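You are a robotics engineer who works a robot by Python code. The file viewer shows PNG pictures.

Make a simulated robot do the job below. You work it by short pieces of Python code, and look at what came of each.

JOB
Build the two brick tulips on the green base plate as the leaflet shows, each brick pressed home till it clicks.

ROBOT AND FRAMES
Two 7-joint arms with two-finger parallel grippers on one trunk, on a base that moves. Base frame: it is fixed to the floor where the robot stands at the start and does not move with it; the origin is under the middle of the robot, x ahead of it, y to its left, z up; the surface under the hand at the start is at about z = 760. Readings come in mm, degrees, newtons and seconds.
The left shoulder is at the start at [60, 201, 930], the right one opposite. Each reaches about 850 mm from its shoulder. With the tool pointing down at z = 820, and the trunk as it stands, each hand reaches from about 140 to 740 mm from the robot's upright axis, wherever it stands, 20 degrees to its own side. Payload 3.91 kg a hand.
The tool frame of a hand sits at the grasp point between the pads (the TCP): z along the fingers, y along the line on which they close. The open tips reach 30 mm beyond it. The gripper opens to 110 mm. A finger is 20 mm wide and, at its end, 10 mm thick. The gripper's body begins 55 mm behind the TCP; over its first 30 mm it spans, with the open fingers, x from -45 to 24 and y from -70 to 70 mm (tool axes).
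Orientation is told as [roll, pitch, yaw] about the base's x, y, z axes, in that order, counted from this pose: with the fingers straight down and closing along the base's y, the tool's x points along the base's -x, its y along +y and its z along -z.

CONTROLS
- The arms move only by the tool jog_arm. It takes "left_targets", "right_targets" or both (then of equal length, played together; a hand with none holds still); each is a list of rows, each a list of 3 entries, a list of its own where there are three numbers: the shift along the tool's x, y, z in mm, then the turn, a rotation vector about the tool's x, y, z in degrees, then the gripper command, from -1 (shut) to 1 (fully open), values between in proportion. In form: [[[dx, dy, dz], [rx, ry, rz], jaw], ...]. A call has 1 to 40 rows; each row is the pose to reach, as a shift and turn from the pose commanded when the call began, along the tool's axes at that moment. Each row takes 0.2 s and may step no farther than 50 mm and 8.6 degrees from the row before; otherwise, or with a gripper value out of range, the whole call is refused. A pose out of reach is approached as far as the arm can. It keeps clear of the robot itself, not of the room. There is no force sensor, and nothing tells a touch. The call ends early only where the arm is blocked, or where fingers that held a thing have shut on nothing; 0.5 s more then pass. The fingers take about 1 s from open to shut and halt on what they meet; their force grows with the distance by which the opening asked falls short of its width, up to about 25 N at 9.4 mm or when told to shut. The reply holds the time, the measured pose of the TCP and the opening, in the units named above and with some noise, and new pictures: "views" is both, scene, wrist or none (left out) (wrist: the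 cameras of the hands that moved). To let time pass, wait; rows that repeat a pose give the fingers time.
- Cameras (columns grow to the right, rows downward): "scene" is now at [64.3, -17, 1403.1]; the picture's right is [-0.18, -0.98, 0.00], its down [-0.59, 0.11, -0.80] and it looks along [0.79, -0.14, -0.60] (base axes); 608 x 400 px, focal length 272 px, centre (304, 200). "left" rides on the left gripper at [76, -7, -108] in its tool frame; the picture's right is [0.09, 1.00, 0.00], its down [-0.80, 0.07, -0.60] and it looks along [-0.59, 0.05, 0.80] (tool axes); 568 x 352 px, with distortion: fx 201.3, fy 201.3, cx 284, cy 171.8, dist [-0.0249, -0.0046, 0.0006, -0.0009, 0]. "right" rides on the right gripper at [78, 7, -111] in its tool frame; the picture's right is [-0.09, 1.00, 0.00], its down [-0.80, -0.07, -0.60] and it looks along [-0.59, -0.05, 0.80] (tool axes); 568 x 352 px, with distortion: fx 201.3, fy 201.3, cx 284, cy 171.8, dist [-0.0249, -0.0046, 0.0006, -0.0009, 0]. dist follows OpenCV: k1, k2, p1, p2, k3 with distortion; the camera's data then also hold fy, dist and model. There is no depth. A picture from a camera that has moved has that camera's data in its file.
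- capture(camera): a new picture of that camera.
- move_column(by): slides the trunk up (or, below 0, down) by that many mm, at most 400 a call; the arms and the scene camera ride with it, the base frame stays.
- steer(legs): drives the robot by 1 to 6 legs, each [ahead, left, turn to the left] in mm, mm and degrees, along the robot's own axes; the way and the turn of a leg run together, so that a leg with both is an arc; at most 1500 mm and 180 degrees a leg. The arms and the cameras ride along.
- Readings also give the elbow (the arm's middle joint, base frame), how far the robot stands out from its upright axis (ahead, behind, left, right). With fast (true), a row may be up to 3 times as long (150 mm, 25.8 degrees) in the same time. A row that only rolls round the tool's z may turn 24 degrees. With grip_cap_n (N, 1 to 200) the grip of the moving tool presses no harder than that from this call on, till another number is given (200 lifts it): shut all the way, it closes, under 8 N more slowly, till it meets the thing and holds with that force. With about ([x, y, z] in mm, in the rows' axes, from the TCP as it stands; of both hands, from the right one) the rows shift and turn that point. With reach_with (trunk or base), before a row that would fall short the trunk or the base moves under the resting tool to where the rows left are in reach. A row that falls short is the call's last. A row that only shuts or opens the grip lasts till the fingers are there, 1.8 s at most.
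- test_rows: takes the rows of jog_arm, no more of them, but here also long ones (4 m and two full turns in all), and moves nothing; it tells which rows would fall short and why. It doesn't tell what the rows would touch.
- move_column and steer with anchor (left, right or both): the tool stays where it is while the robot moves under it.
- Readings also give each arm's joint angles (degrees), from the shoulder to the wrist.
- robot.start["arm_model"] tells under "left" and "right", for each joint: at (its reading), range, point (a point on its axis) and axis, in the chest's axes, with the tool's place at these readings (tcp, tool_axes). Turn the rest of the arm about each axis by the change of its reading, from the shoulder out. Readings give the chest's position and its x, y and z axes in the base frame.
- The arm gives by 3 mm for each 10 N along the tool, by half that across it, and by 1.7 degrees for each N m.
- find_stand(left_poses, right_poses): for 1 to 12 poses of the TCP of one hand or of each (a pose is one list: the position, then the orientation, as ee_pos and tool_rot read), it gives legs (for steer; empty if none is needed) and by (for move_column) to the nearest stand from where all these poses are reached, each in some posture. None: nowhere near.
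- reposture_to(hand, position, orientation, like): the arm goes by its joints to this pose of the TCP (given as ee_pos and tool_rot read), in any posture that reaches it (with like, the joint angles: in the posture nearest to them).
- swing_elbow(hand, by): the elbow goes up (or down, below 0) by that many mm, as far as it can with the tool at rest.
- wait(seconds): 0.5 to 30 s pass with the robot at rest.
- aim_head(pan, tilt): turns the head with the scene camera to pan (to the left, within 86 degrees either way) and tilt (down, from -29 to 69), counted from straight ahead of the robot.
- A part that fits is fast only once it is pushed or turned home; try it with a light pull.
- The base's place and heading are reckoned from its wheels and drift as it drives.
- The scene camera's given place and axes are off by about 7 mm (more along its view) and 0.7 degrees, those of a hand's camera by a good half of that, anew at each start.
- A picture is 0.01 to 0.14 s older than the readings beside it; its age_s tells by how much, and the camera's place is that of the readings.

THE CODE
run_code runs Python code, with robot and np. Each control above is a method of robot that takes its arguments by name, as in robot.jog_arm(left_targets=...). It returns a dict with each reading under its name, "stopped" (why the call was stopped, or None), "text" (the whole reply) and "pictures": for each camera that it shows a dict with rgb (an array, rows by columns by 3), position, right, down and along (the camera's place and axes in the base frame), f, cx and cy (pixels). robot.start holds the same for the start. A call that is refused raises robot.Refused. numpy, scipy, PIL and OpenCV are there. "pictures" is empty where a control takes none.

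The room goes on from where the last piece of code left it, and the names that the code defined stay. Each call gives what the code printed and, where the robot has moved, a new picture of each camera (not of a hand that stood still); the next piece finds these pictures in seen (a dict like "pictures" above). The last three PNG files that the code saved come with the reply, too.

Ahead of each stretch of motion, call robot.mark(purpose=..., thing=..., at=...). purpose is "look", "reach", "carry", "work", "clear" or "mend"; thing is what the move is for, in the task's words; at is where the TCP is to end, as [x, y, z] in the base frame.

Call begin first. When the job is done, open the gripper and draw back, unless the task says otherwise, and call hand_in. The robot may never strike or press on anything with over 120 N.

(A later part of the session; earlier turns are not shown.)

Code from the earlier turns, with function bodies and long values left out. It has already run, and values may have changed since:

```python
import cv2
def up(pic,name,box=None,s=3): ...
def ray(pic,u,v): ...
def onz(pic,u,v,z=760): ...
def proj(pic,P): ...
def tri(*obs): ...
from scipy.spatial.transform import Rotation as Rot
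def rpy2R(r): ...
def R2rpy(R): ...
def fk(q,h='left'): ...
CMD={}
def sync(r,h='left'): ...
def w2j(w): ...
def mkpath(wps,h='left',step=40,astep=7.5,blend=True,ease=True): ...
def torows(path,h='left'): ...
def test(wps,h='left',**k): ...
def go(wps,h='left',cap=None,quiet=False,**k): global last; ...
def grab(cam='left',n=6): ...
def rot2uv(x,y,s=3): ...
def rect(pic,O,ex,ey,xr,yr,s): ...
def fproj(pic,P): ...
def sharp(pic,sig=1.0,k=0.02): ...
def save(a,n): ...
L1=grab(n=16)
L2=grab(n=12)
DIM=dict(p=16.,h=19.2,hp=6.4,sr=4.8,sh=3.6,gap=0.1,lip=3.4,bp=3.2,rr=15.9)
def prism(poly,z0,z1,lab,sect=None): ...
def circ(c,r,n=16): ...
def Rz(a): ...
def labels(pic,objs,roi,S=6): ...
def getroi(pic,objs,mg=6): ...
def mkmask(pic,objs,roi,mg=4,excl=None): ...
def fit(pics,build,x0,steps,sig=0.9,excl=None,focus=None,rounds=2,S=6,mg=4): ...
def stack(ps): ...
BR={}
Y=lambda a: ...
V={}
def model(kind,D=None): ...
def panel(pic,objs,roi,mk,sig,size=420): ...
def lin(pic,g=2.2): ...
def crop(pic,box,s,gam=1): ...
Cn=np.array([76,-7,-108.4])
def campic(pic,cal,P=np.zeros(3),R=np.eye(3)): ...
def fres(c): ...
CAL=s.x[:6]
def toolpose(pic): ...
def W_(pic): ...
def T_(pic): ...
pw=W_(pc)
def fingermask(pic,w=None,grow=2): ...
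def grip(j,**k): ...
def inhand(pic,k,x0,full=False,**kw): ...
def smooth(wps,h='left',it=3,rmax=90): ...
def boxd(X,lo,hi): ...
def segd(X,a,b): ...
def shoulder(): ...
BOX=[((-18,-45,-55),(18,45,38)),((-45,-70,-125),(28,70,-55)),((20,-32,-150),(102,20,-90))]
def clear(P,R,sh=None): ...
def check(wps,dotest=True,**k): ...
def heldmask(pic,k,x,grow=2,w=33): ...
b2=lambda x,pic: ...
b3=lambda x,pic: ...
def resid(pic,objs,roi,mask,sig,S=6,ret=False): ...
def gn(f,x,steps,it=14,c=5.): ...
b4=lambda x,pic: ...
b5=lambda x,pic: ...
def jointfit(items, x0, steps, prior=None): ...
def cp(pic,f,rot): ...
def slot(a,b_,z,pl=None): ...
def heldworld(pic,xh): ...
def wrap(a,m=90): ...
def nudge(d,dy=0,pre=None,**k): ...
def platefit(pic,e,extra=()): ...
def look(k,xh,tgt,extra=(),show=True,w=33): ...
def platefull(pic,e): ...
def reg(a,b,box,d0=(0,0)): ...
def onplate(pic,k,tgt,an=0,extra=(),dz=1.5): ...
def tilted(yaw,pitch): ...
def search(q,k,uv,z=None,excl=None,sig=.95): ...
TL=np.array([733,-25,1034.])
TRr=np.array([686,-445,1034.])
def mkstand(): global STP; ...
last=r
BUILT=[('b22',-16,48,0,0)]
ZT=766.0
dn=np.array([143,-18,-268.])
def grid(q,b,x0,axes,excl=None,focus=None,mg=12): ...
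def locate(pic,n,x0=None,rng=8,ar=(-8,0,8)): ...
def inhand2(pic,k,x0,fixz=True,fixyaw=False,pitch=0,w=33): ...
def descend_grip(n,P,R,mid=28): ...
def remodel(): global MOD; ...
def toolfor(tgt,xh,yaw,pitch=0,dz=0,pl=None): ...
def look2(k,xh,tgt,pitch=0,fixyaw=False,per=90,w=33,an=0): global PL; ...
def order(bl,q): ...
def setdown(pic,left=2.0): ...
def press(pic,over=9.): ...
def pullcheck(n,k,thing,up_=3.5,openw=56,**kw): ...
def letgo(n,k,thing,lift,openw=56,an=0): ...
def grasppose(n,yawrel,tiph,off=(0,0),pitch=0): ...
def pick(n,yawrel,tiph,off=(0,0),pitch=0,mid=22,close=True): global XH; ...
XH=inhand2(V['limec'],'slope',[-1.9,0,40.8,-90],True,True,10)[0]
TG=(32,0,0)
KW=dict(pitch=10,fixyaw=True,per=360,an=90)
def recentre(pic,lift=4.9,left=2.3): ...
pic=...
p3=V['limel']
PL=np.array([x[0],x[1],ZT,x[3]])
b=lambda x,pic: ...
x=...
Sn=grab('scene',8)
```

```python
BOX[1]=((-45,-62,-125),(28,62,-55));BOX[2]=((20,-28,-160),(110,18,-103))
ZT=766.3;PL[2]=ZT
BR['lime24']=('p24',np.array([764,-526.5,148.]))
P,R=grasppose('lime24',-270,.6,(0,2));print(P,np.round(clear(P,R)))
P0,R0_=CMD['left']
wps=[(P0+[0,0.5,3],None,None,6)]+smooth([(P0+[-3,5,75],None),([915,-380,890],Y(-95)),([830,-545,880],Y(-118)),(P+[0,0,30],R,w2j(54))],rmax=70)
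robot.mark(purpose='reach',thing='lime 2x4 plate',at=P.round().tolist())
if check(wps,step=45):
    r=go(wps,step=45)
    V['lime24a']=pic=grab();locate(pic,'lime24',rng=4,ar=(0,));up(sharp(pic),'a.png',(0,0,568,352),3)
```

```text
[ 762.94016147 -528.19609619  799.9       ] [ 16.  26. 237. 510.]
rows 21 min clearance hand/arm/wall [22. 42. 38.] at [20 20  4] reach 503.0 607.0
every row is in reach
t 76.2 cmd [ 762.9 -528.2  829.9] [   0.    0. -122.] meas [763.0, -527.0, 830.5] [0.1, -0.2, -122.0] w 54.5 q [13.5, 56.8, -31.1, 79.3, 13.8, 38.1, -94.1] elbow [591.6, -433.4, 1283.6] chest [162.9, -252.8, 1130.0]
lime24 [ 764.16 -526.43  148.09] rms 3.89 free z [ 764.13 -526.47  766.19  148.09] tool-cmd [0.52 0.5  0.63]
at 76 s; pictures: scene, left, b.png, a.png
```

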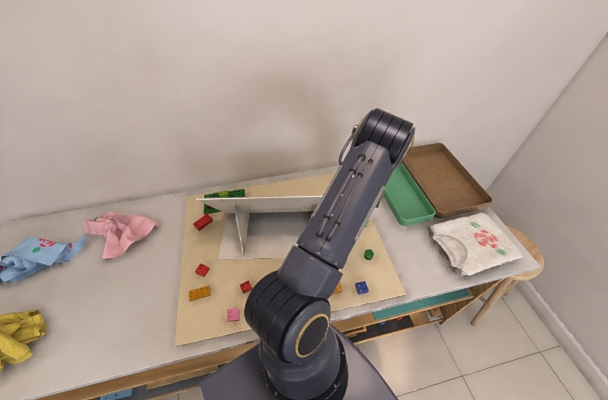

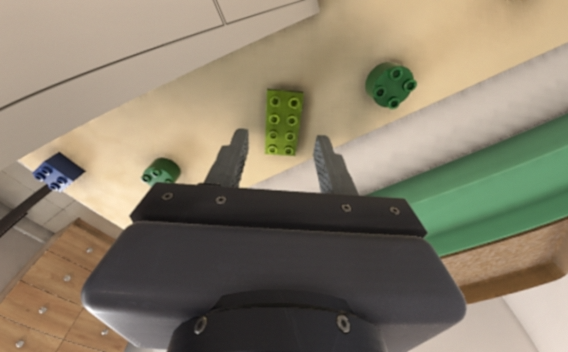

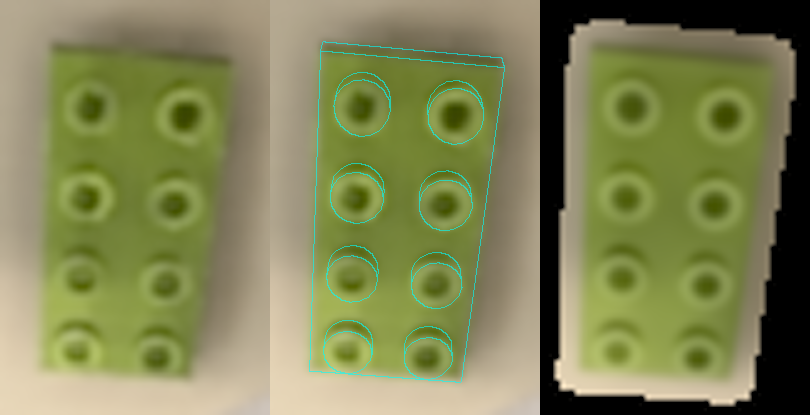

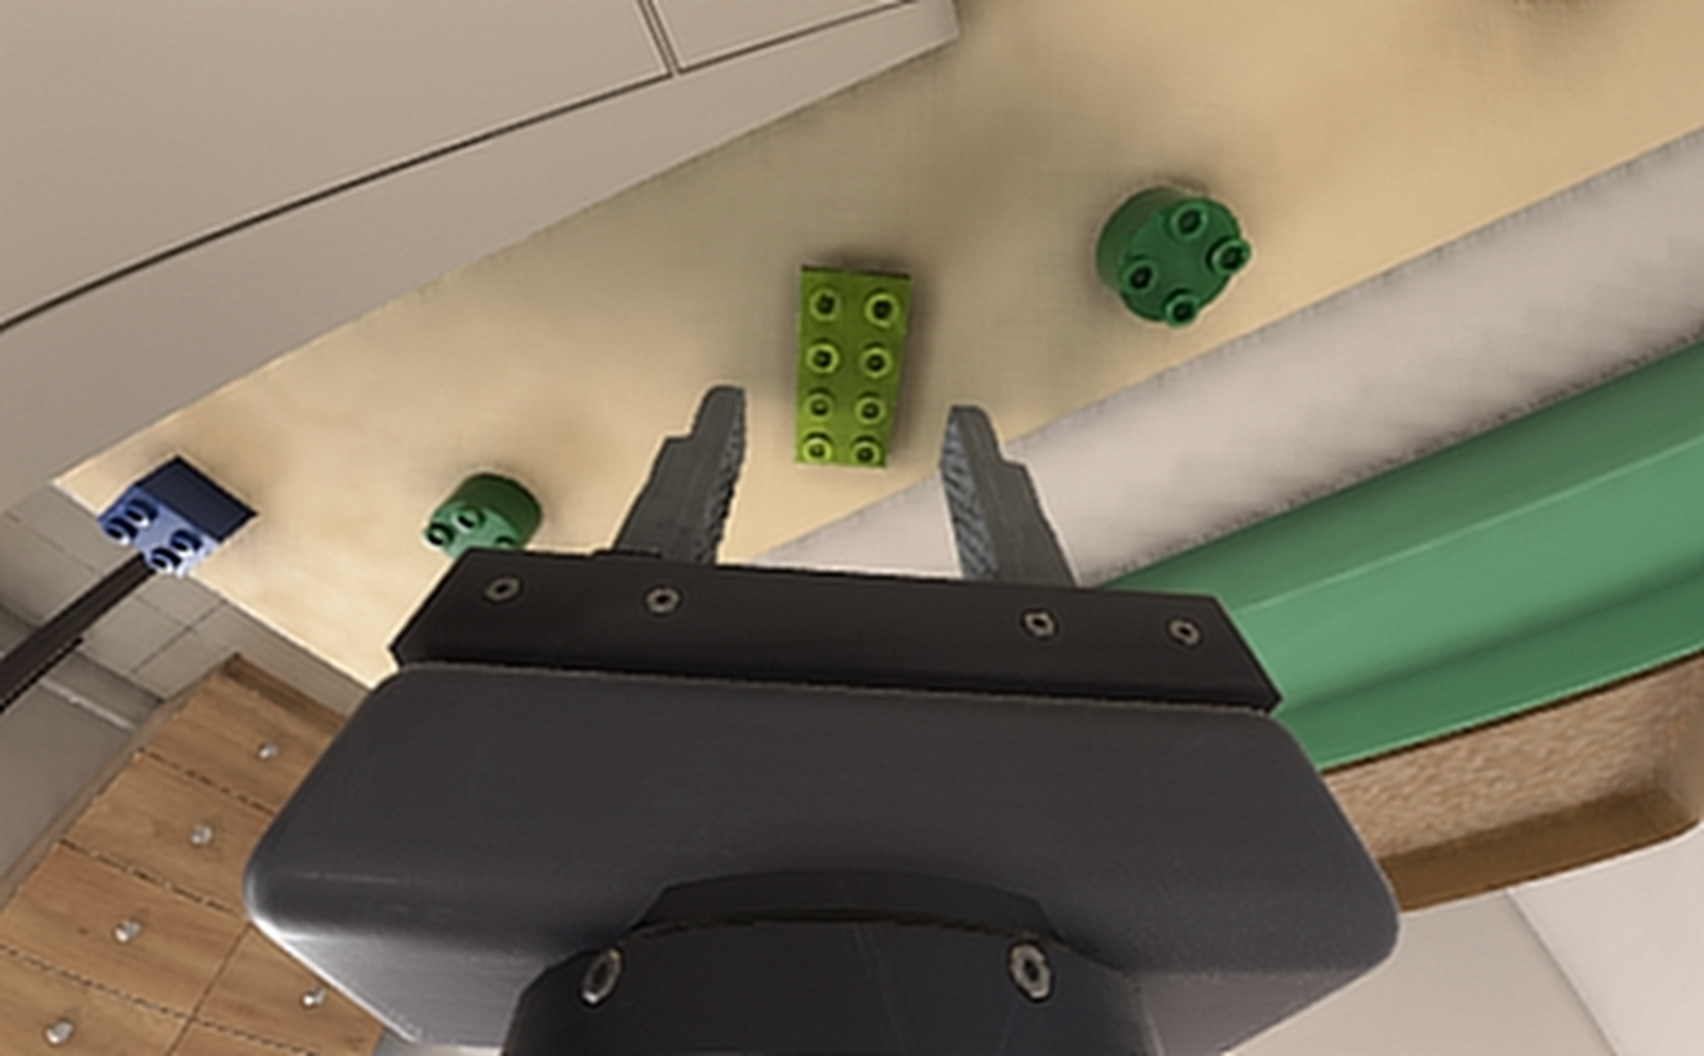

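```python
q=W_(pic);BRc=onz(q,958/3-.5,35/3-.5,768);print(BRc,TRr+dn)
nrm=np.cross(TRr-TL,dn);nrm/=np.linalg.norm(nrm)
for uv in [(500,250),(0,508)]:
    o,d=ray(q,uv[0]/3-.5,uv[1]/3-.5);print((o+d*((TL-o)@nrm)/(d@nrm)).round())
locate(pic,'g2',rng=4)
e=toolpose(pic)[0]-pic['cmd'][0]
P,R=grasppose('lime24',-270,.7,(0,2));P=P-[e[0],e[1],0.3];print(P)
r=go([(P+[0,0,10],R,None,20),(P,R,None,6)],ease=False)
V['lime24b']=pb=grab()
print(inhand2(pb,'p24',[2,0,34,90],False,False,w=54));save(panel(*fit.last[0]),'b.png')
```

```text
[ 827.00208168 -461.84471211  768.        ] [ 829. -463.  766.]
[ 764. -454.  887.]
[ 746. -452.  922.]
g2 [ 858.71 -531.19   31.49] rms 3.53 free z [ 858.08 -530.38  768.08   31.57] tool-cmd [0.52 0.5  0.63]
[ 762.57755426 -528.6296465   799.7       ]
t 77.2 cmd [ 762.6 -528.6  799.7] [   0.     0.  -121.9] meas [761.9, -528.8, 799.1] [0.1, -0.2, -121.9] w 54.6 q [14.6, 61.2, -31.5, 77.5, 17.0, 36.1, -96.0] elbow [594.9, -443.1, 1254.8] chest [162.7, -252.7, 1129.6]
(array([ 1.42941338,  0.29718141, 33.4074215 , 89.96088847]), np.float64(4.07))
at 77 s; pictures: scene, left, b.png
```

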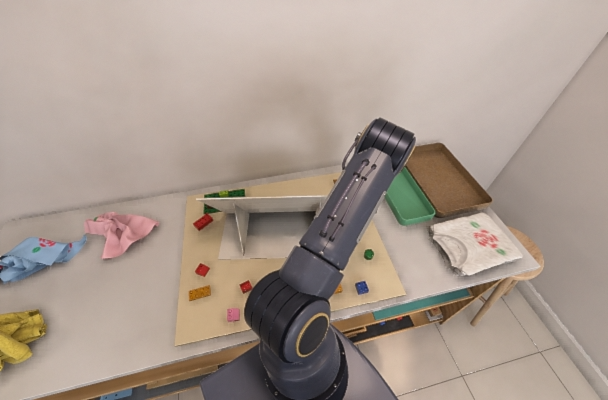

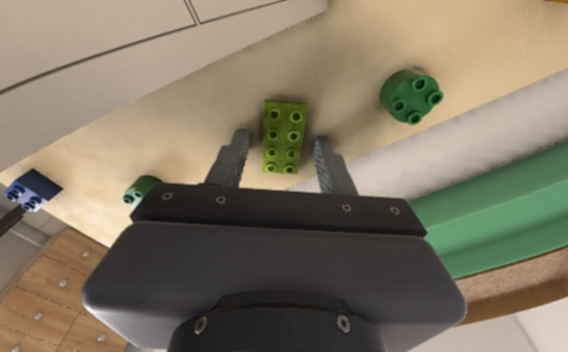

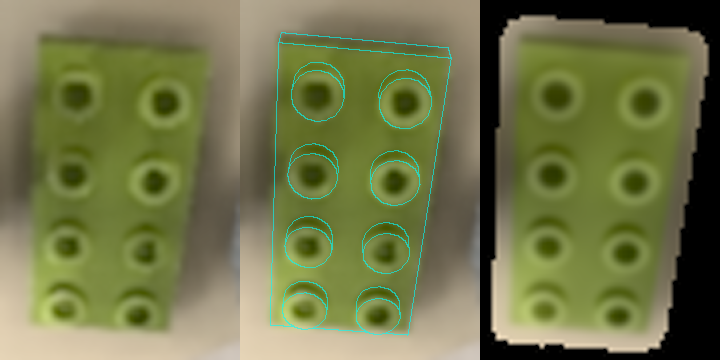

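```python
r=grip(-1)
V['lime24c']=pic=grab()
XH,rms=inhand2(pic,'p24',[1.4,0,33.4,90],False,False);print(XH,rms);save(panel(*fit.last[0]),'b.png')
print(inhand(pic,'p24',XH,True))
up(sharp(pic),'a.png',(214,80,354,200),7)
```

```text
t 78.2 cmd [ 762.6 -528.6  799.7] [   0.     0.  -121.9] meas [761.4, -529.1, 799.2] [0.0, -0.1, -121.9] w 31.0 q [14.5, 61.3, -31.6, 77.4, 17.0, 36.2, -95.9] elbow [596.0, -444.8, 1255.1] chest [162.9, -252.8, 1129.7]
[ 2.33251962 -0.00551888 33.50604207 89.94795848] 4.52
(array([ 2.33251962, -0.00551888, 33.50604207, 89.94795848,  0.        ,  0.        ]), np.float64(4.514621108946276), array([0.17195158, 0.07349153, 0.34101225, 0.106446  , 0.42010868, 0.2643555 ]))
at 78 s; pictures: scene, left, b.png, a.png
```

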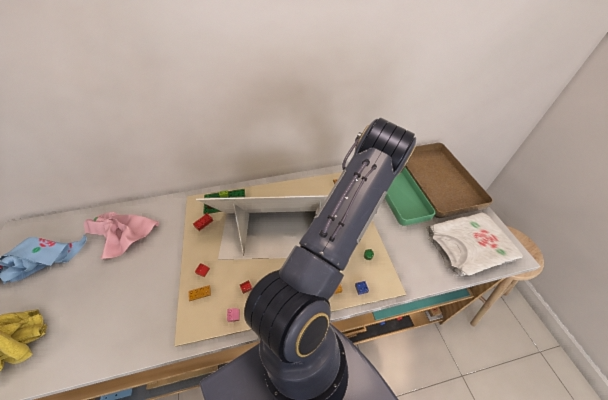

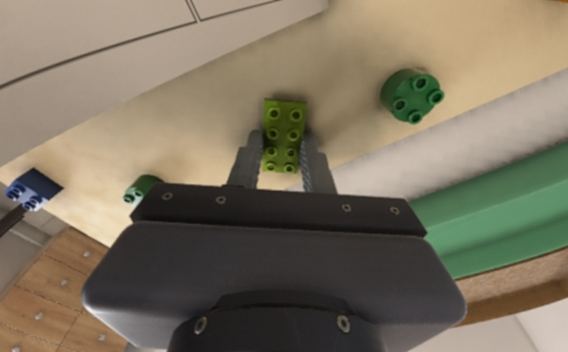

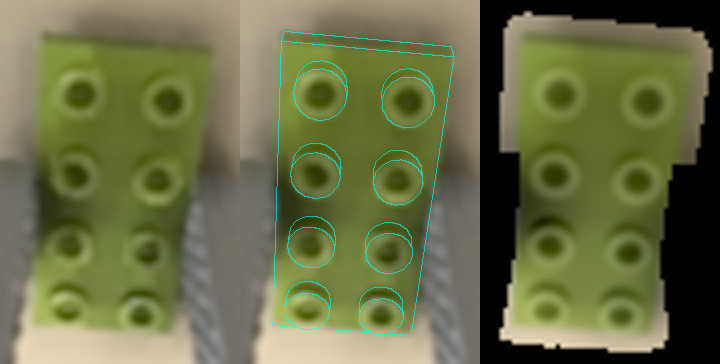

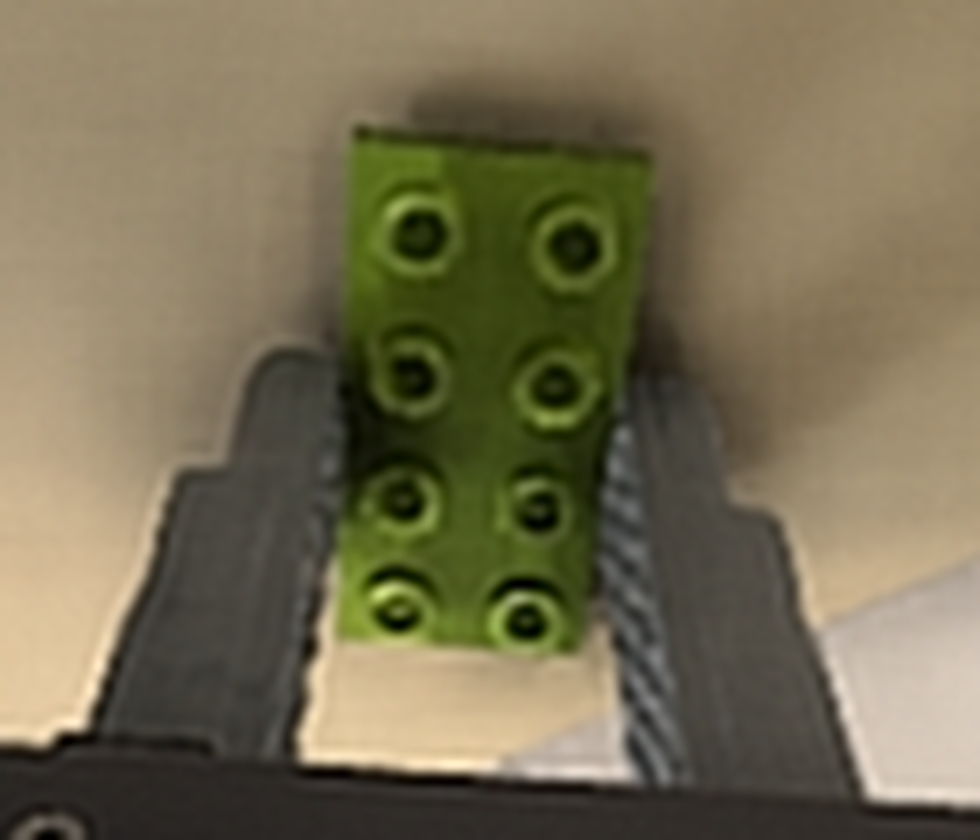

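```python
res=[]
for n,nb in (('g3h',1),('g3i',1),('g3j',1),('limeh',2),('limei',2),('limej',2)):
    pic_=V[n];q=W_(pic_);PLs=PL.copy();PL=pic_['pl'].copy();ex_=order(BUILT[:nb],q);PL=PLs
    def bb(x,q):
        Rt=Rot.from_rotvec(np.radians([x[4],x[5],0])).as_matrix()@Rz(x[3])
        return [(MOD['base'],x[:3],Rt)]+[(MOD[k],x[:3]+Rt@[a,b_,DIM['bp']+z+x[6]],Rt@Rz(an)) for k,a,b_,z,an in ex_]
    x,rms,cov=fit(q,bb,[*pic_['pl'],0,0,0],[.3,.3,1,.5,.7,.7,1],sig=.95,excl=pic_['excl'],S=4)
    t=toolpose(pic_)[1].T@[x[4],x[5],0];res.append(t);print(n,x.round(2),round(rms,2),t.round(2))
print(np.mean(res,0))
```

```text
g3h [945.77 -28.02 766.81   2.34   0.65  -0.33   2.5 ] 2.25 [-0.36  0.64  0.  ]
g3i [945.71 -28.51 765.57   2.48   0.7   -0.32   2.33] 2.37 [-0.35  0.69  0.  ]
g3j [945.99 -27.67 766.42   2.43   0.72  -0.34   3.08] 2.38 [-0.37  0.7   0.  ]
limeh [944.93 -27.06 766.69   1.48  -0.12   0.18   0.08] 3.13 [ 0.11  0.18 -0.02]
limei [944.44 -26.36 766.87   1.36  -0.09   0.36  -0.02] 3.15 [ 0.08  0.36 -0.01]
limej [944.28 -26.16 766.61   1.21  -0.16   0.44  -0.04] 3.21 [ 0.15  0.44 -0.03]
[-0.12224125  0.50099983 -0.00899776]
at 78 s; pictures: none, as the robot has not moved
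```

```python
CAL0=CAL.copy()
dR=Rot.from_rotvec(np.radians([0,-.45,0]));piv=np.array([0,0,30.])
CAL=np.r_[dR.apply(Cn+CAL0[:3]-piv)+piv-Cn,np.degrees((dR*Rot.from_rotvec(np.radians(CAL0[3:]))).as_rotvec())];print(CAL)
PLs=PL.copy();PL=V['limei']['pl'].copy();print(platefull(V['limei'],V['limei']['excl']|(cv2.dilate(labels(W_(V['limei']),[(MOD[k],slot(a,b_,z),Rz(2)) for k,a,b_,z,an in BUILT[:2]],(0,0,568,352),1),np.ones((7,7)))>0))[0]);PL=PLs
XH,rms=inhand2(V['lime24c'],'p24',XH,False,False);print(XH)
TG=(-16,-48,19.2);KW=dict(per=180)
P,R=toolfor(TG,XH,PL[3]-XH[3],dz=9.5);print(P)
P0=CMD['left'][0]
wps=smooth([(P0+[3,-5,70],None),([860,-530,885],Y(-115)),([925,-330,885],Y(-98)),(P+[0,0,45],R),(P,R)],rmax=60)
robot.mark(purpose='carry',thing='lime 2x4 plate',at=(P-[0,0,9]).round().tolist())
if check(wps,step=45):
    r=go(wps,step=45)
    V['lime24h']=look2('p24',XH,TG,**KW);print(inhand(V['lime24h'],'p24',XH,True))
```

```text
[ 4.15940599  2.21556549 -9.63286501  0.12888808 -0.4117347   0.04069864]
[944.59350507 -26.37587993 766.60893827   1.37887363  -0.05807422  -0.00713316]
[ 2.60074497 -0.01764183 33.05714171 89.87288326]
[930.46319284 -88.7661973  834.05714171]
rows 16 min clearance hand/arm/wall [24. 38. 55.] at [ 0  0 14] reach 505.0 584.0
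every row is in reach
t 81.9 cmd [930.5 -88.8 834.1] [  0.    0.  -88.2] meas [928.8, -88.1, 831.8] [0.2, -0.1, -88.1] w 31.0 q [68.3, 56.6, -31.6, 54.0, 28.9, 55.2, -115.7] elbow [695.8, -206.9, 1215.1] chest [163.7, -252.1, 1130.8]
inhand now [ 2.64 -0.07 33.06 89.99] 3.93
plate [943.88 -37.86 765.58   2.24] 2.61 [0.02 0.02 0.07 0.02]
need [ 1.19 -1.19 -8.44  0.47] tool-cmd [-1.9   0.92 -1.78] brick up [-0.22  0.02]
(array([ 2.75286033, -0.11832094, 32.81474244, 89.96636598,  0.26133284, -0.1491152 ]), np.float64(3.909616490079858), array([0.1320763 , 0.0636689 , 0.25595629, 0.09016755, 0.36724827, 0.22970325]))
at 82 s; pictures: scene, left, b.png, a.png
```

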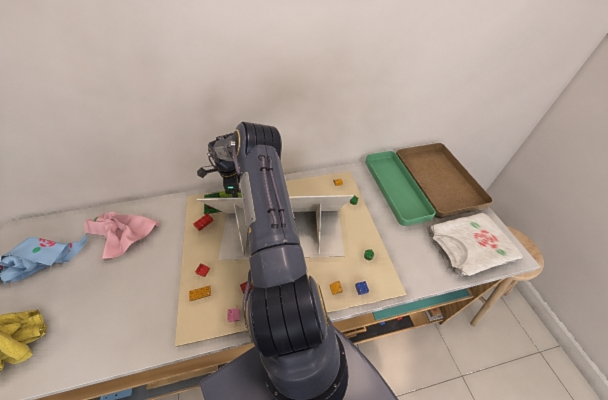

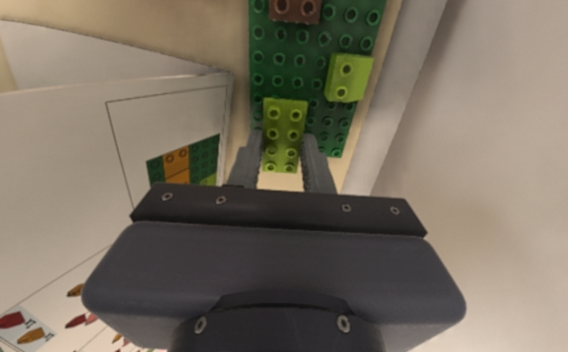

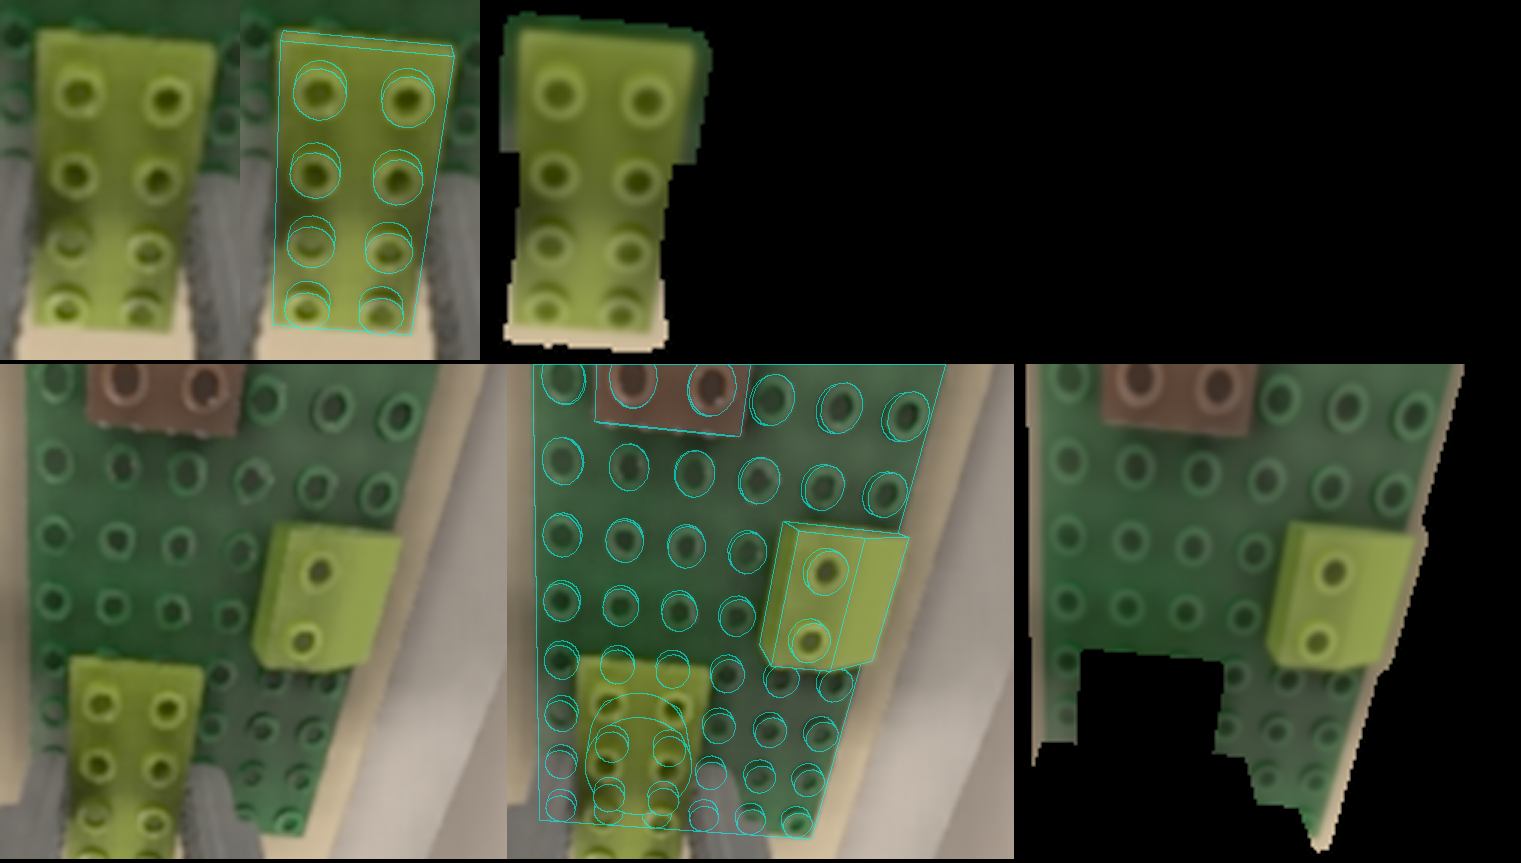

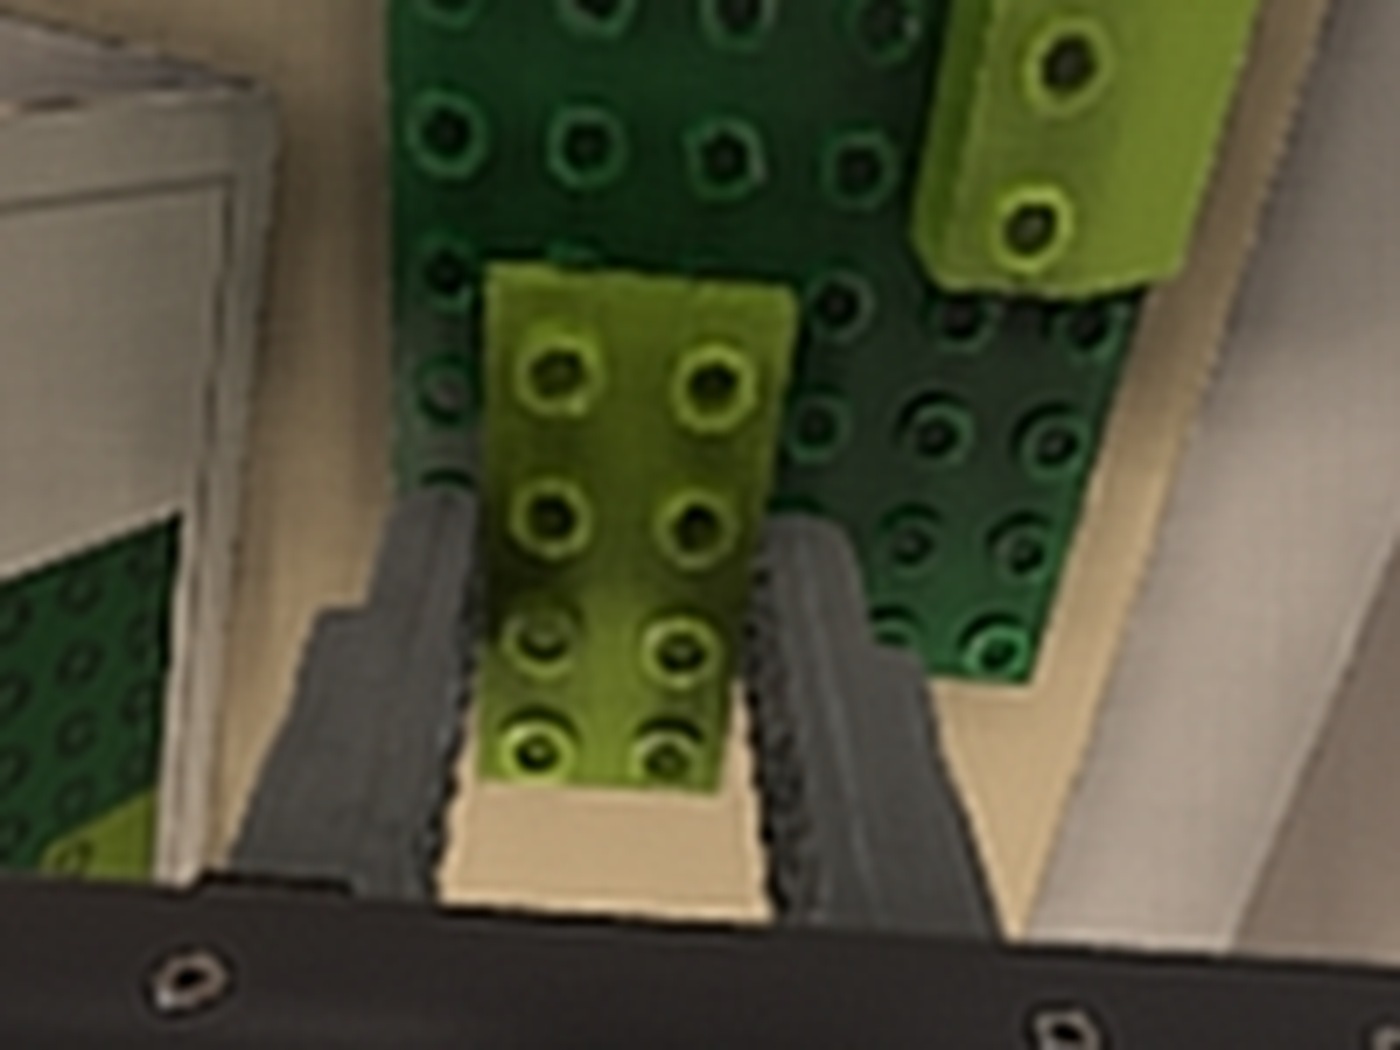

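```python
def step_to(pic,left,gain=1.):
    n=pic['need'];P,R=CMD['left'];b=P+R@XH[:3];R2=Rz(n[3])@R;P2=b-R2@XH[:3]+[n[0]*gain,n[1]*gain,0]
    dz=n[2]+left
    if n[2]>-5.8 and np.hypot(n[0],n[1])>.3: w=[(P2+[0,0,max(dz,-.2) if dz<0 else dz],R2,None,max(.3,np.linalg.norm(P2-P)+.1)),(P2+[0,0,dz],None,None,max(abs(dz),.1))]
    else: w=[(P2+[0,0,dz],R2,None,3)]
    return go(w,ease=False)
def seat(n,k,thing,over=9.,bias=(0,0)):
    pic=V[n+'h'];robot.mark(purpose='work',thing=thing,at=(CMD['left'][0]+pic['need'][:3]).round().tolist())
    if pic['need'][2]<-6.2 and np.hypot(*pic['need'][:2])>.35:
        step_to(pic,5.0,.8);pic=look2(k,XH,TG,**KW)
    step_to(pic,1.8);V[n+'i']=pic=look2(k,XH,TG,**KW)
    if np.hypot(*pic['need'][:2])<0.45 or pic['need'][2]>-2.6:
        press(pic,over);V[n+'j']=pic=look2(k,XH,TG,**KW);return True
    print('NOT PRESSED');return False
seat('lime24','p24','lime 2x4 plate')
```

```text
t 82.5 cmd [931.4 -89.7 830.6] [  0.    0.  -87.7] meas [930.9, -89.4, 830.6] [0.3, -0.1, -87.4] w 31.0 q [68.4, 57.4, -31.7, 52.6, 28.9, 55.7, -114.7] elbow [697.3, -206.2, 1209.4] chest [163.7, -252.1, 1130.7]
inhand now [ 2.67 -0.06 33.06 89.99] 3.76
plate [943.2  -38.06 766.76   2.34] 2.57 [0.02 0.02 0.07 0.02]
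need [-1.62 -0.23 -5.4  -0.03] tool-cmd [-0.65  0.73 -0.2 ] brick up [-0.25  0.1 ]
t 83.2 cmd [929.8 -89.9 827. ] [  0.    0.  -87.7] meas [929.5, -90.7, 828.0] [0.3, -0.1, -87.5] w 31.0 q [68.3, 57.5, -31.6, 53.0, 29.0, 55.2, -114.8] elbow [701.0, -209.5, 1210.3] chest [163.4, -252.1, 1130.8]
inhand now [ 2.65 -0.08 33.06 90.03] 4.05
plate [943.13 -39.14 766.44   2.63] 2.6 [0.02 0.02 0.07 0.02]
need [-0.09 -0.1  -3.42  0.31] tool-cmd [-0.38 -0.33  1.1 ] brick up [-0.24  0.08]
t 84.3 cmd [930.  -89.9 815.7] [  0.    0.  -87.7] meas [928.6, -90.0, 824.5] [0.2, -0.1, -87.5] w 31.0 q [68.7, 58.4, -31.4, 51.9, 28.9, 55.5, -114.5] elbow [700.5, -205.6, 1204.7] chest [161.5, -251.9, 1130.9]
inhand now [ 2.67 -0.08 33.06 89.99] 4.03
plate [942.76 -38.89 766.27   2.61] 2.69 [0.02 0.02 0.07 0.02]
need [-0.16 -0.1  -0.26  0.29] tool-cmd [-0.84 -0.13  9.08] brick up [-0.15 -0.01]
at 84 s; pictures: scene, left, b.png, a.png
```

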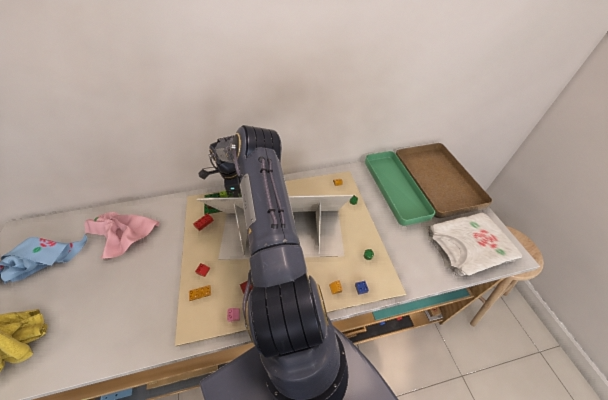

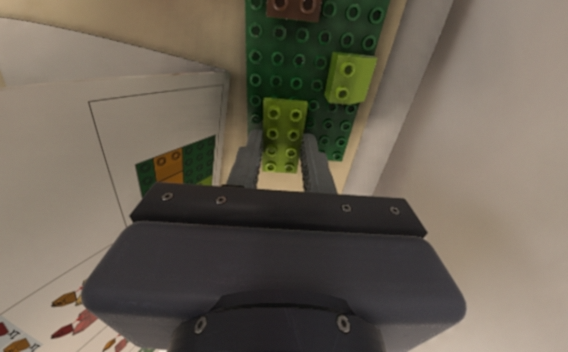

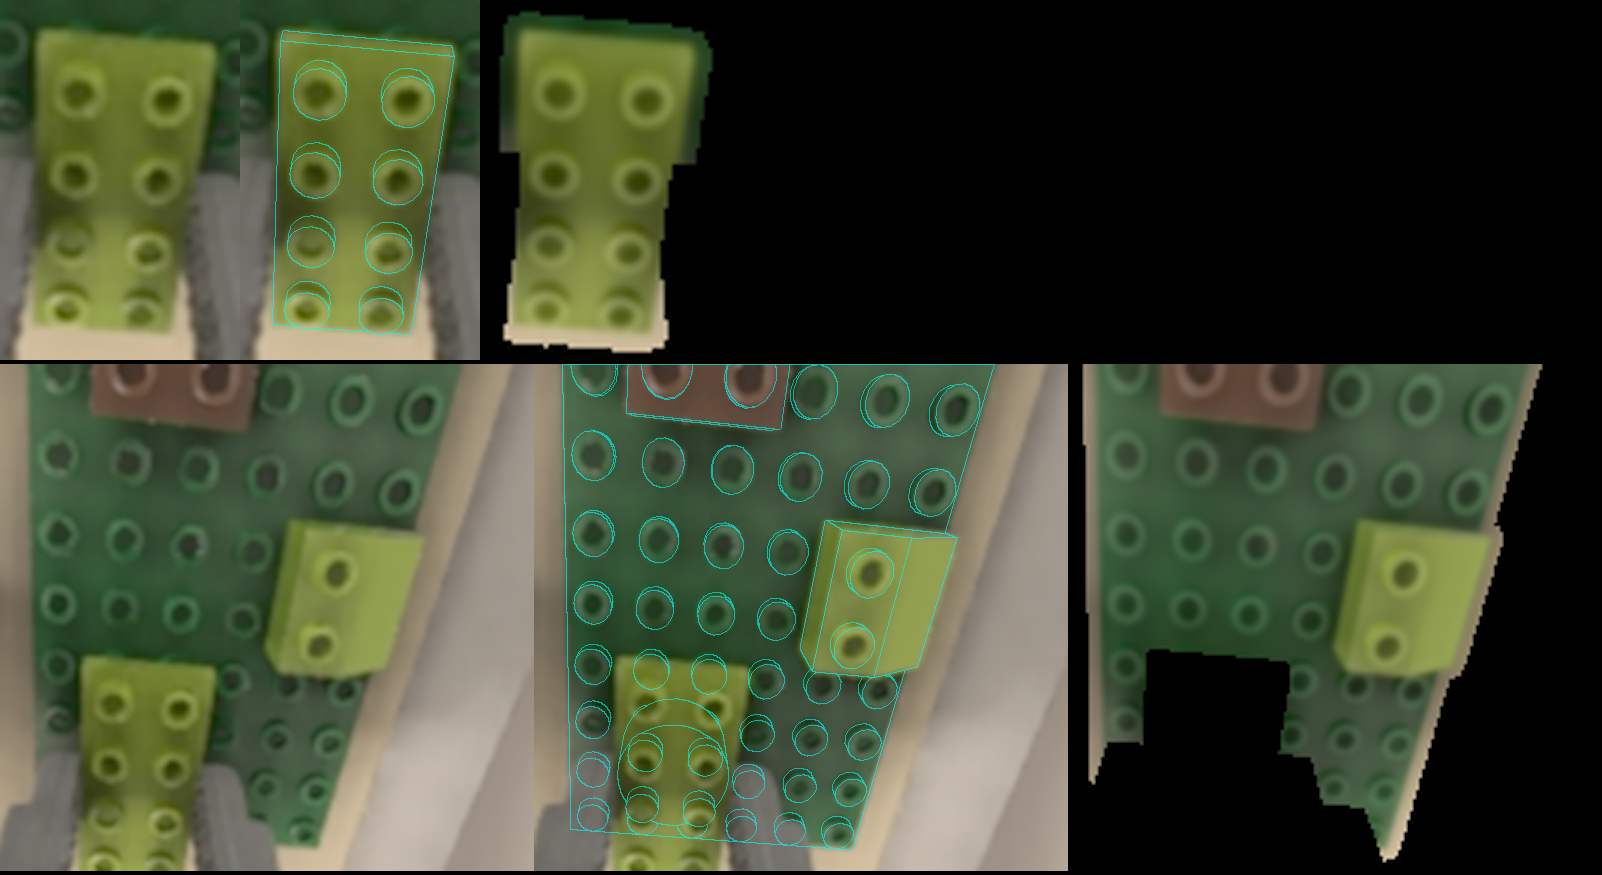

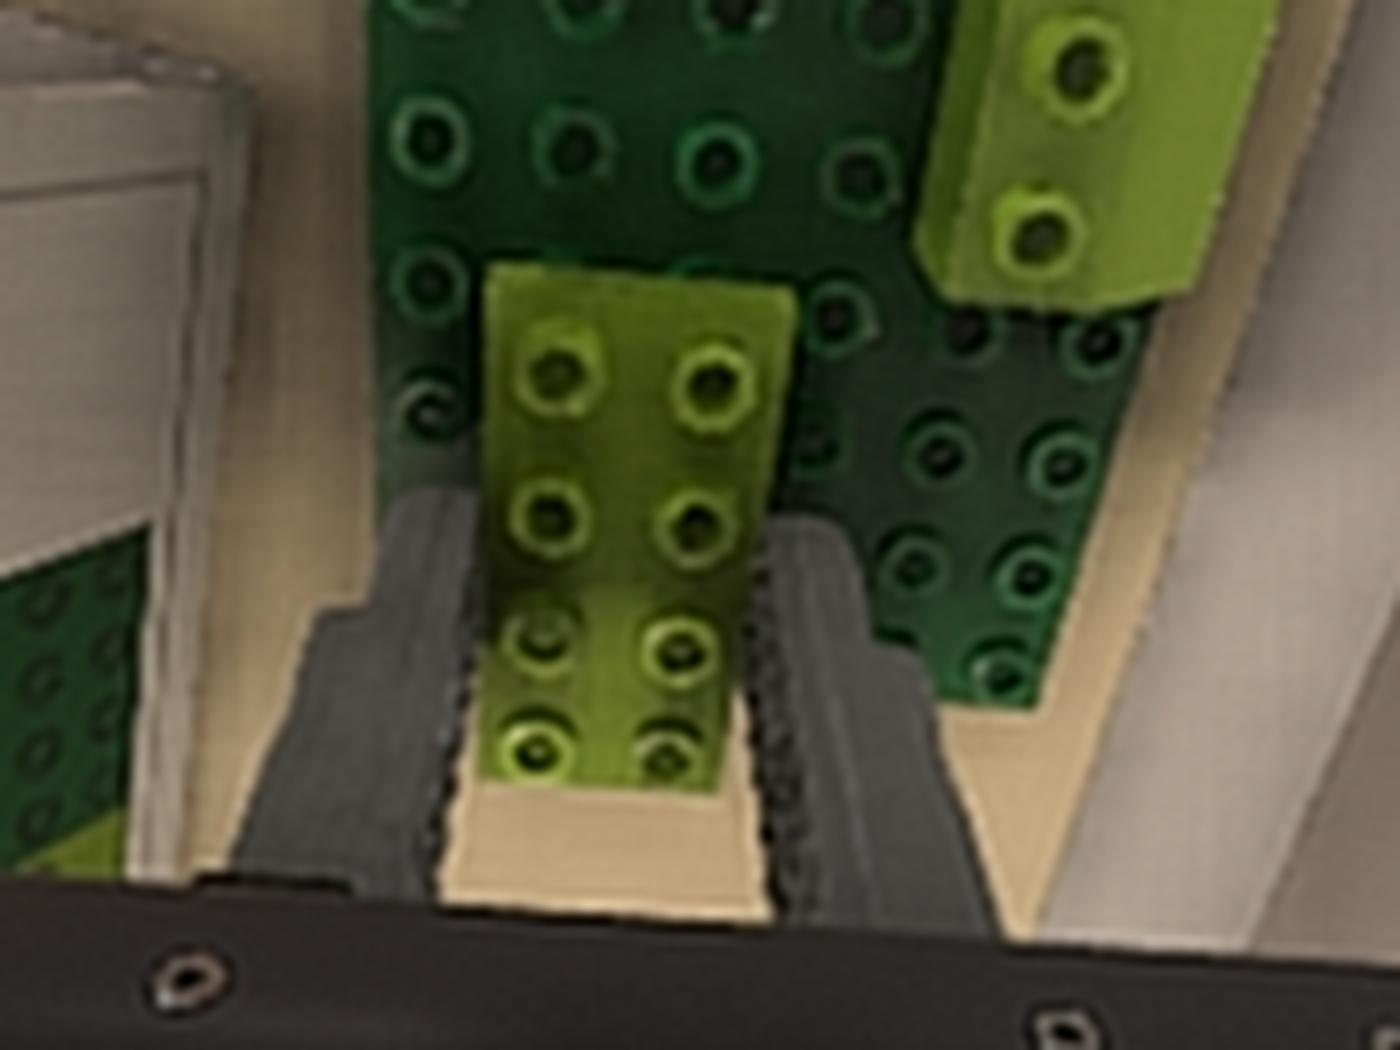

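```python
ok=pullcheck('lime24','p24','lime 2x4 plate',openw=54,**KW)
if ok:
    BR['g2']=('round',np.array([858.4,-530.8,31.5]))
    P,R=grasppose('g2',-90,5);P0=CMD['left'][0]
    wps=smooth([(P0+[0,0,55],None),([915,-400,880],Y(-70)),(P+[0,0,65],R),(P+[0,0,36],R)],rmax=50)
    robot.mark(purpose='reach',thing='green round brick',at=P.round().tolist())
    if check(wps,step=45):
        r=go(wps,step=45)
        V['g2a']=pic=grab();locate(pic,'g2',rng=4,ar=(0,));up(sharp(pic),'a.png',(0,0,568,220),3)
```

```text
t 85.2 cmd [929.8 -89.9 828.3] [  0.    0.  -87.7] meas [930.6, -90.4, 827.0] [0.3, -0.2, -87.4] w 31.0 q [68.4, 57.4, -31.3, 52.9, 28.7, 55.4, -114.6] elbow [699.8, -205.3, 1211.0] chest [163.5, -250.6, 1130.8]
inhand now [ 2.66 -0.06 33.06 90.05] 3.99
plate [944.18 -39.28 769.23   2.72] 2.66 [0.02 0.02 0.07 0.02]
need [-0.1  -0.12 -0.29  0.32] tool-cmd [ 0.78 -0.47 -0.53] brick up [-0.22  0.07]
change on pull [ 0.06 -0.02 -0.03  0.03] plate lifted 2.93
t 86.0 cmd [929.8 -89.9 824.9] [  0.    0.  -87.7] meas [930.3, -90.3, 824.0] [0.2, -0.2, -87.4] w 31.0 q [68.6, 57.9, -31.1, 52.5, 28.7, 55.2, -114.6] elbow [698.6, -203.4, 1206.8] chest [163.4, -250.7, 1131.0]
t 86.7 cmd [929.8 -89.9 824.9] [  0.    0.  -87.7] meas [930.5, -90.6, 823.9] [0.2, -0.1, -87.5] w 53.8 q [68.6, 58.0, -31.2, 52.4, 28.7, 55.3, -114.5] elbow [697.7, -203.9, 1206.6] chest [163.4, -250.7, 1130.9]
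released; plate [944.25 -38.88 765.84   2.66] 3.12
rows 13 min clearance hand/arm/wall [36. 75. 56.] at [ 0 12  0] reach 553.0 580.0
every row is in reach
t 89.7 cmd [ 858.4 -530.8  840.3] [  0.    0.  -58.5] meas [859.7, -529.7, 839.9] [-0.1, 0.2, -58.7] w 53.8 q [18.9, 67.2, -43.9, 53.7, 28.5, 56.5, -40.1] elbow [612.9, -444.6, 1220.1] chest [163.2, -251.7, 1129.0]
g2 [ 859.91 -530.72   31.13] rms 2.88 free z [ 859.91 -530.72  766.3    31.13] tool-cmd [ 1.33  0.58 -0.2 ]
at 90 s; pictures: scene, left, b.png, a.png
```

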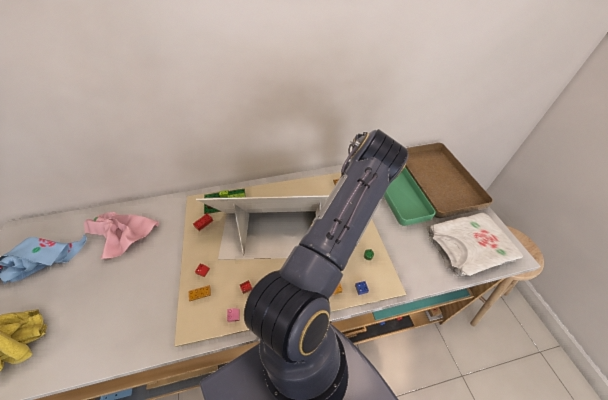

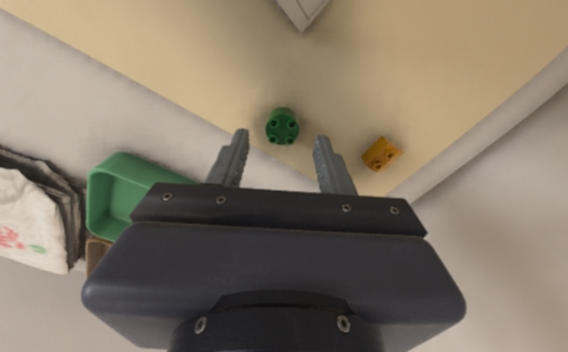

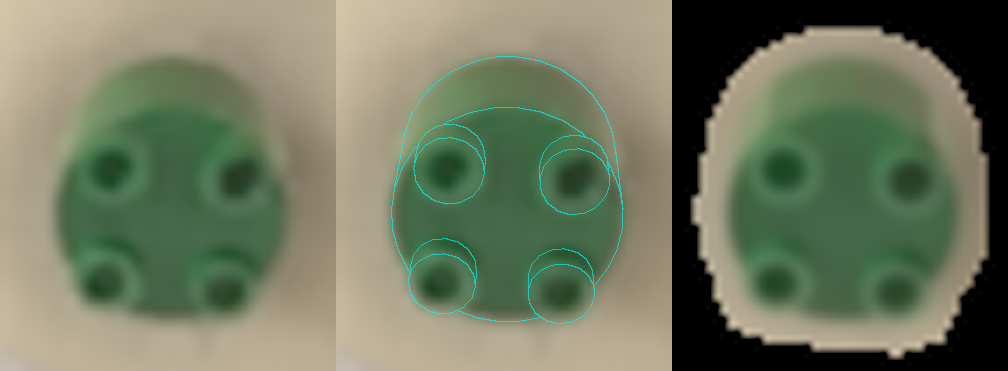

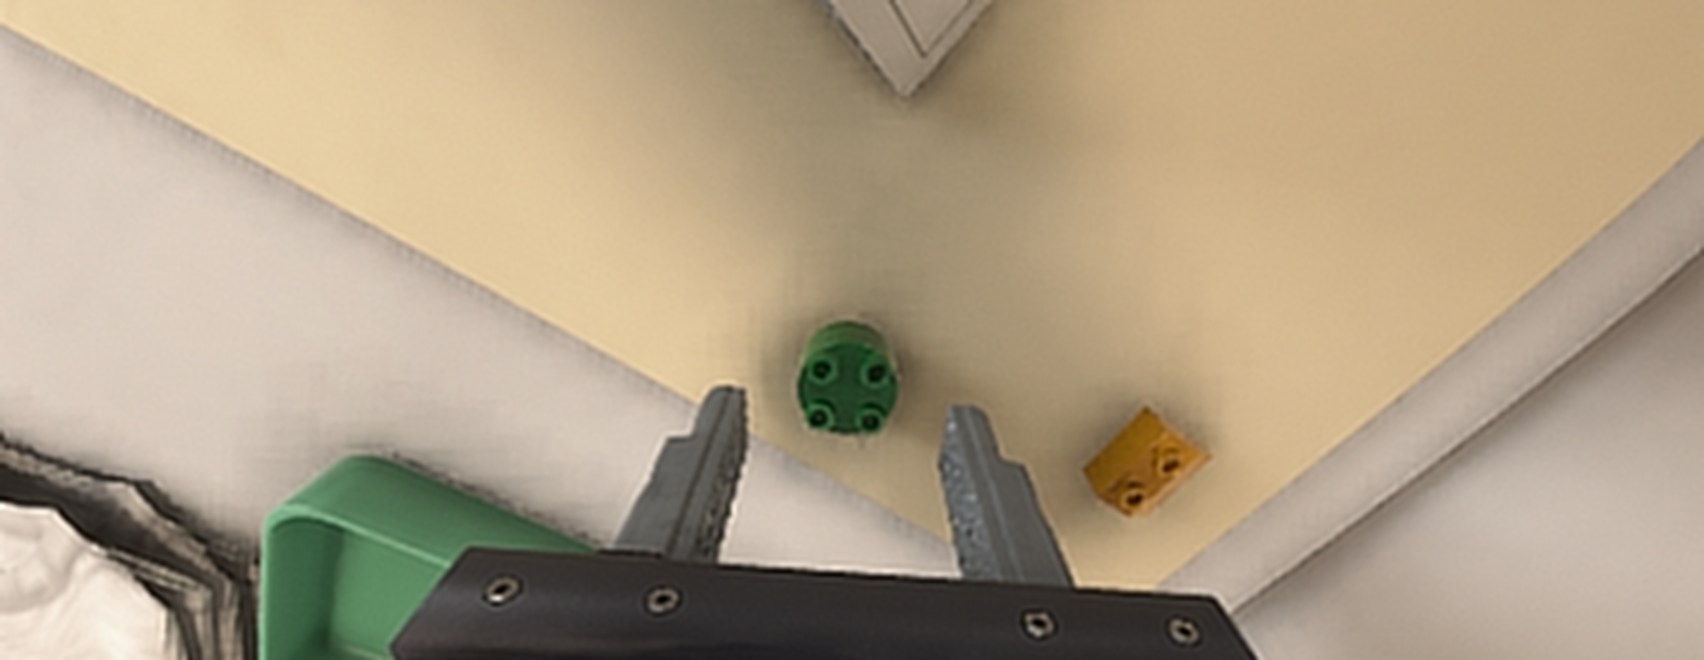

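```python
locate(pic,'os2',[970,-497,92],rng=6,ar=(-6,0,6))
def pick(n,yawrel,tiph,off=(0,0),pitch=0,mid=22):
    global XH
    pic=V[n+'a'];e=(toolpose(pic)[0]-pic['cmd'][0])*.5
    P,R=grasppose(n,yawrel,tiph,off,pitch);P=P-[e[0],e[1],0.]
    assert check([(P,R)],dotest=False)
    pic=descend_grip(n,P,R,mid);k=BR[n][0]
    zt=0.5*P[2]+0.25*(toolpose(pic)[0][2]+toolpose(V[n+'b'])[0][2])
    x=BR[n][1];x0=np.r_[R.T@(np.array([x[0]-e[0],x[1]-e[1],ZT])-[P[0],P[1],zt]),wrap(-180-yawrel,360)]
    print('expected',x0.round(2))
    fy=k!='round'
    print('free z',inhand2(pic,k,x0,False,fy,pitch),'before closing',inhand2(V[n+'b'],k,x0,False,False,pitch,w=V[n+'b']['last']['left_gripper_width']))
    XH,rms=inhand2(pic,k,x0,True,fy,pitch);print('XH',XH.round(2),rms);save(panel(*fit.last[0]),'c.png')
    return 29<last['left_gripper_width']<33 and np.abs(XH[:2]-x0[:2]).max()<3
def carry(n,k,thing,via,yaw,pitch=0,dz=8.5,top=45,rmax=55):
    P,R=toolfor(TG,XH,yaw,pitch=pitch,dz=dz)
    wps=smooth(via+[(P+[0,0,top],R),(P+[0,0,4],R)],rmax=rmax)+[(P,R,None,4)]
    robot.mark(purpose='carry',thing=thing,at=(P-[0,0,dz]).round().tolist())
    assert check(wps,step=45)
    go(wps,step=45);V[n+'h']=look2(k,XH,TG,**KW)
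def placeyaw(an,per): return -88+wrap(PL[3]+an-180-XH[3]+88,per)
if pick('g2',-90,5):
    TG=(-16,-48,25.2);KW=dict(per=90);P0=CMD['left'][0]
    carry('g2','round','green round brick',[(P0+[0,0,70],None),([920,-380,895],Y(-70))],placeyaw(0,90))
```

```text
os2 [ 968.82 -494.27   94.73] rms 2.54 free z [ 970.98 -494.76  763.73   94.63] tool-cmd [ 1.33  0.58 -0.2 ]
rows 1 min clearance hand/arm/wall [ 22.  52. 144.] at [0 0 0] reach 586.0 586.0
t 90.5 cmd [ 859.2 -531.   804.3] [  0.    0.  -58.9] meas [860.5, -532.1, 806.3] [-0.1, 0.1, -58.8] w 53.8 q [21.1, 71.2, -42.5, 50.9, 29.0, 54.4, -39.8] elbow [618.1, -448.6, 1191.6] chest [163.1, -251.9, 1129.0]
t 91.5 cmd [ 859.2 -531.   804.3] [  0.    0.  -58.9] meas [860.6, -531.9, 805.9] [-0.2, -0.1, -58.9] w 30.2 q [21.1, 71.2, -42.5, 51.1, 28.9, 54.1, -39.8] elbow [619.9, -450.8, 1192.8] chest [163.0, -251.8, 1128.9]
expected [  0.     0.    38.77 -90.  ]
free z (array([  0.53269955,  -0.14896911,  38.70149862, -88.88330317]), np.float64(3.7)) before closing (array([  1.61159636,   0.41973113,  38.31902609, -89.82770707]), np.float64(3.8))
XH [  0.46  -0.13  38.77 -89.03] 3.7
rows 15 min clearance hand/arm/wall [32. 66. 55.] at [ 0  0 12] reach 555.0 582.0
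every row is in reach
t 94.8 cmd [930.6 -88.  844.8] [  0.    0.  -88.3] meas [931.3, -88.5, 843.7] [0.1, -0.2, -87.9] w 30.2 q [67.9, 55.7, -32.3, 53.5, 28.9, 56.9, -115.4] elbow [694.9, -208.2, 1221.9] chest [164.6, -251.2, 1129.7]
inhand now [  0.56  -0.12  38.77 -89.59] 3.9
plate [944.63 -38.68 765.69   2.62] 2.73 [0.02 0.02 0.08 0.02]
need [ 0.16  0.25 -8.45 -0.33] tool-cmd [ 0.14  0.04 -0.66] brick up [-0.09  0.12]
at 95 s; pictures: scene, left, c.png, b.png, a.png
```

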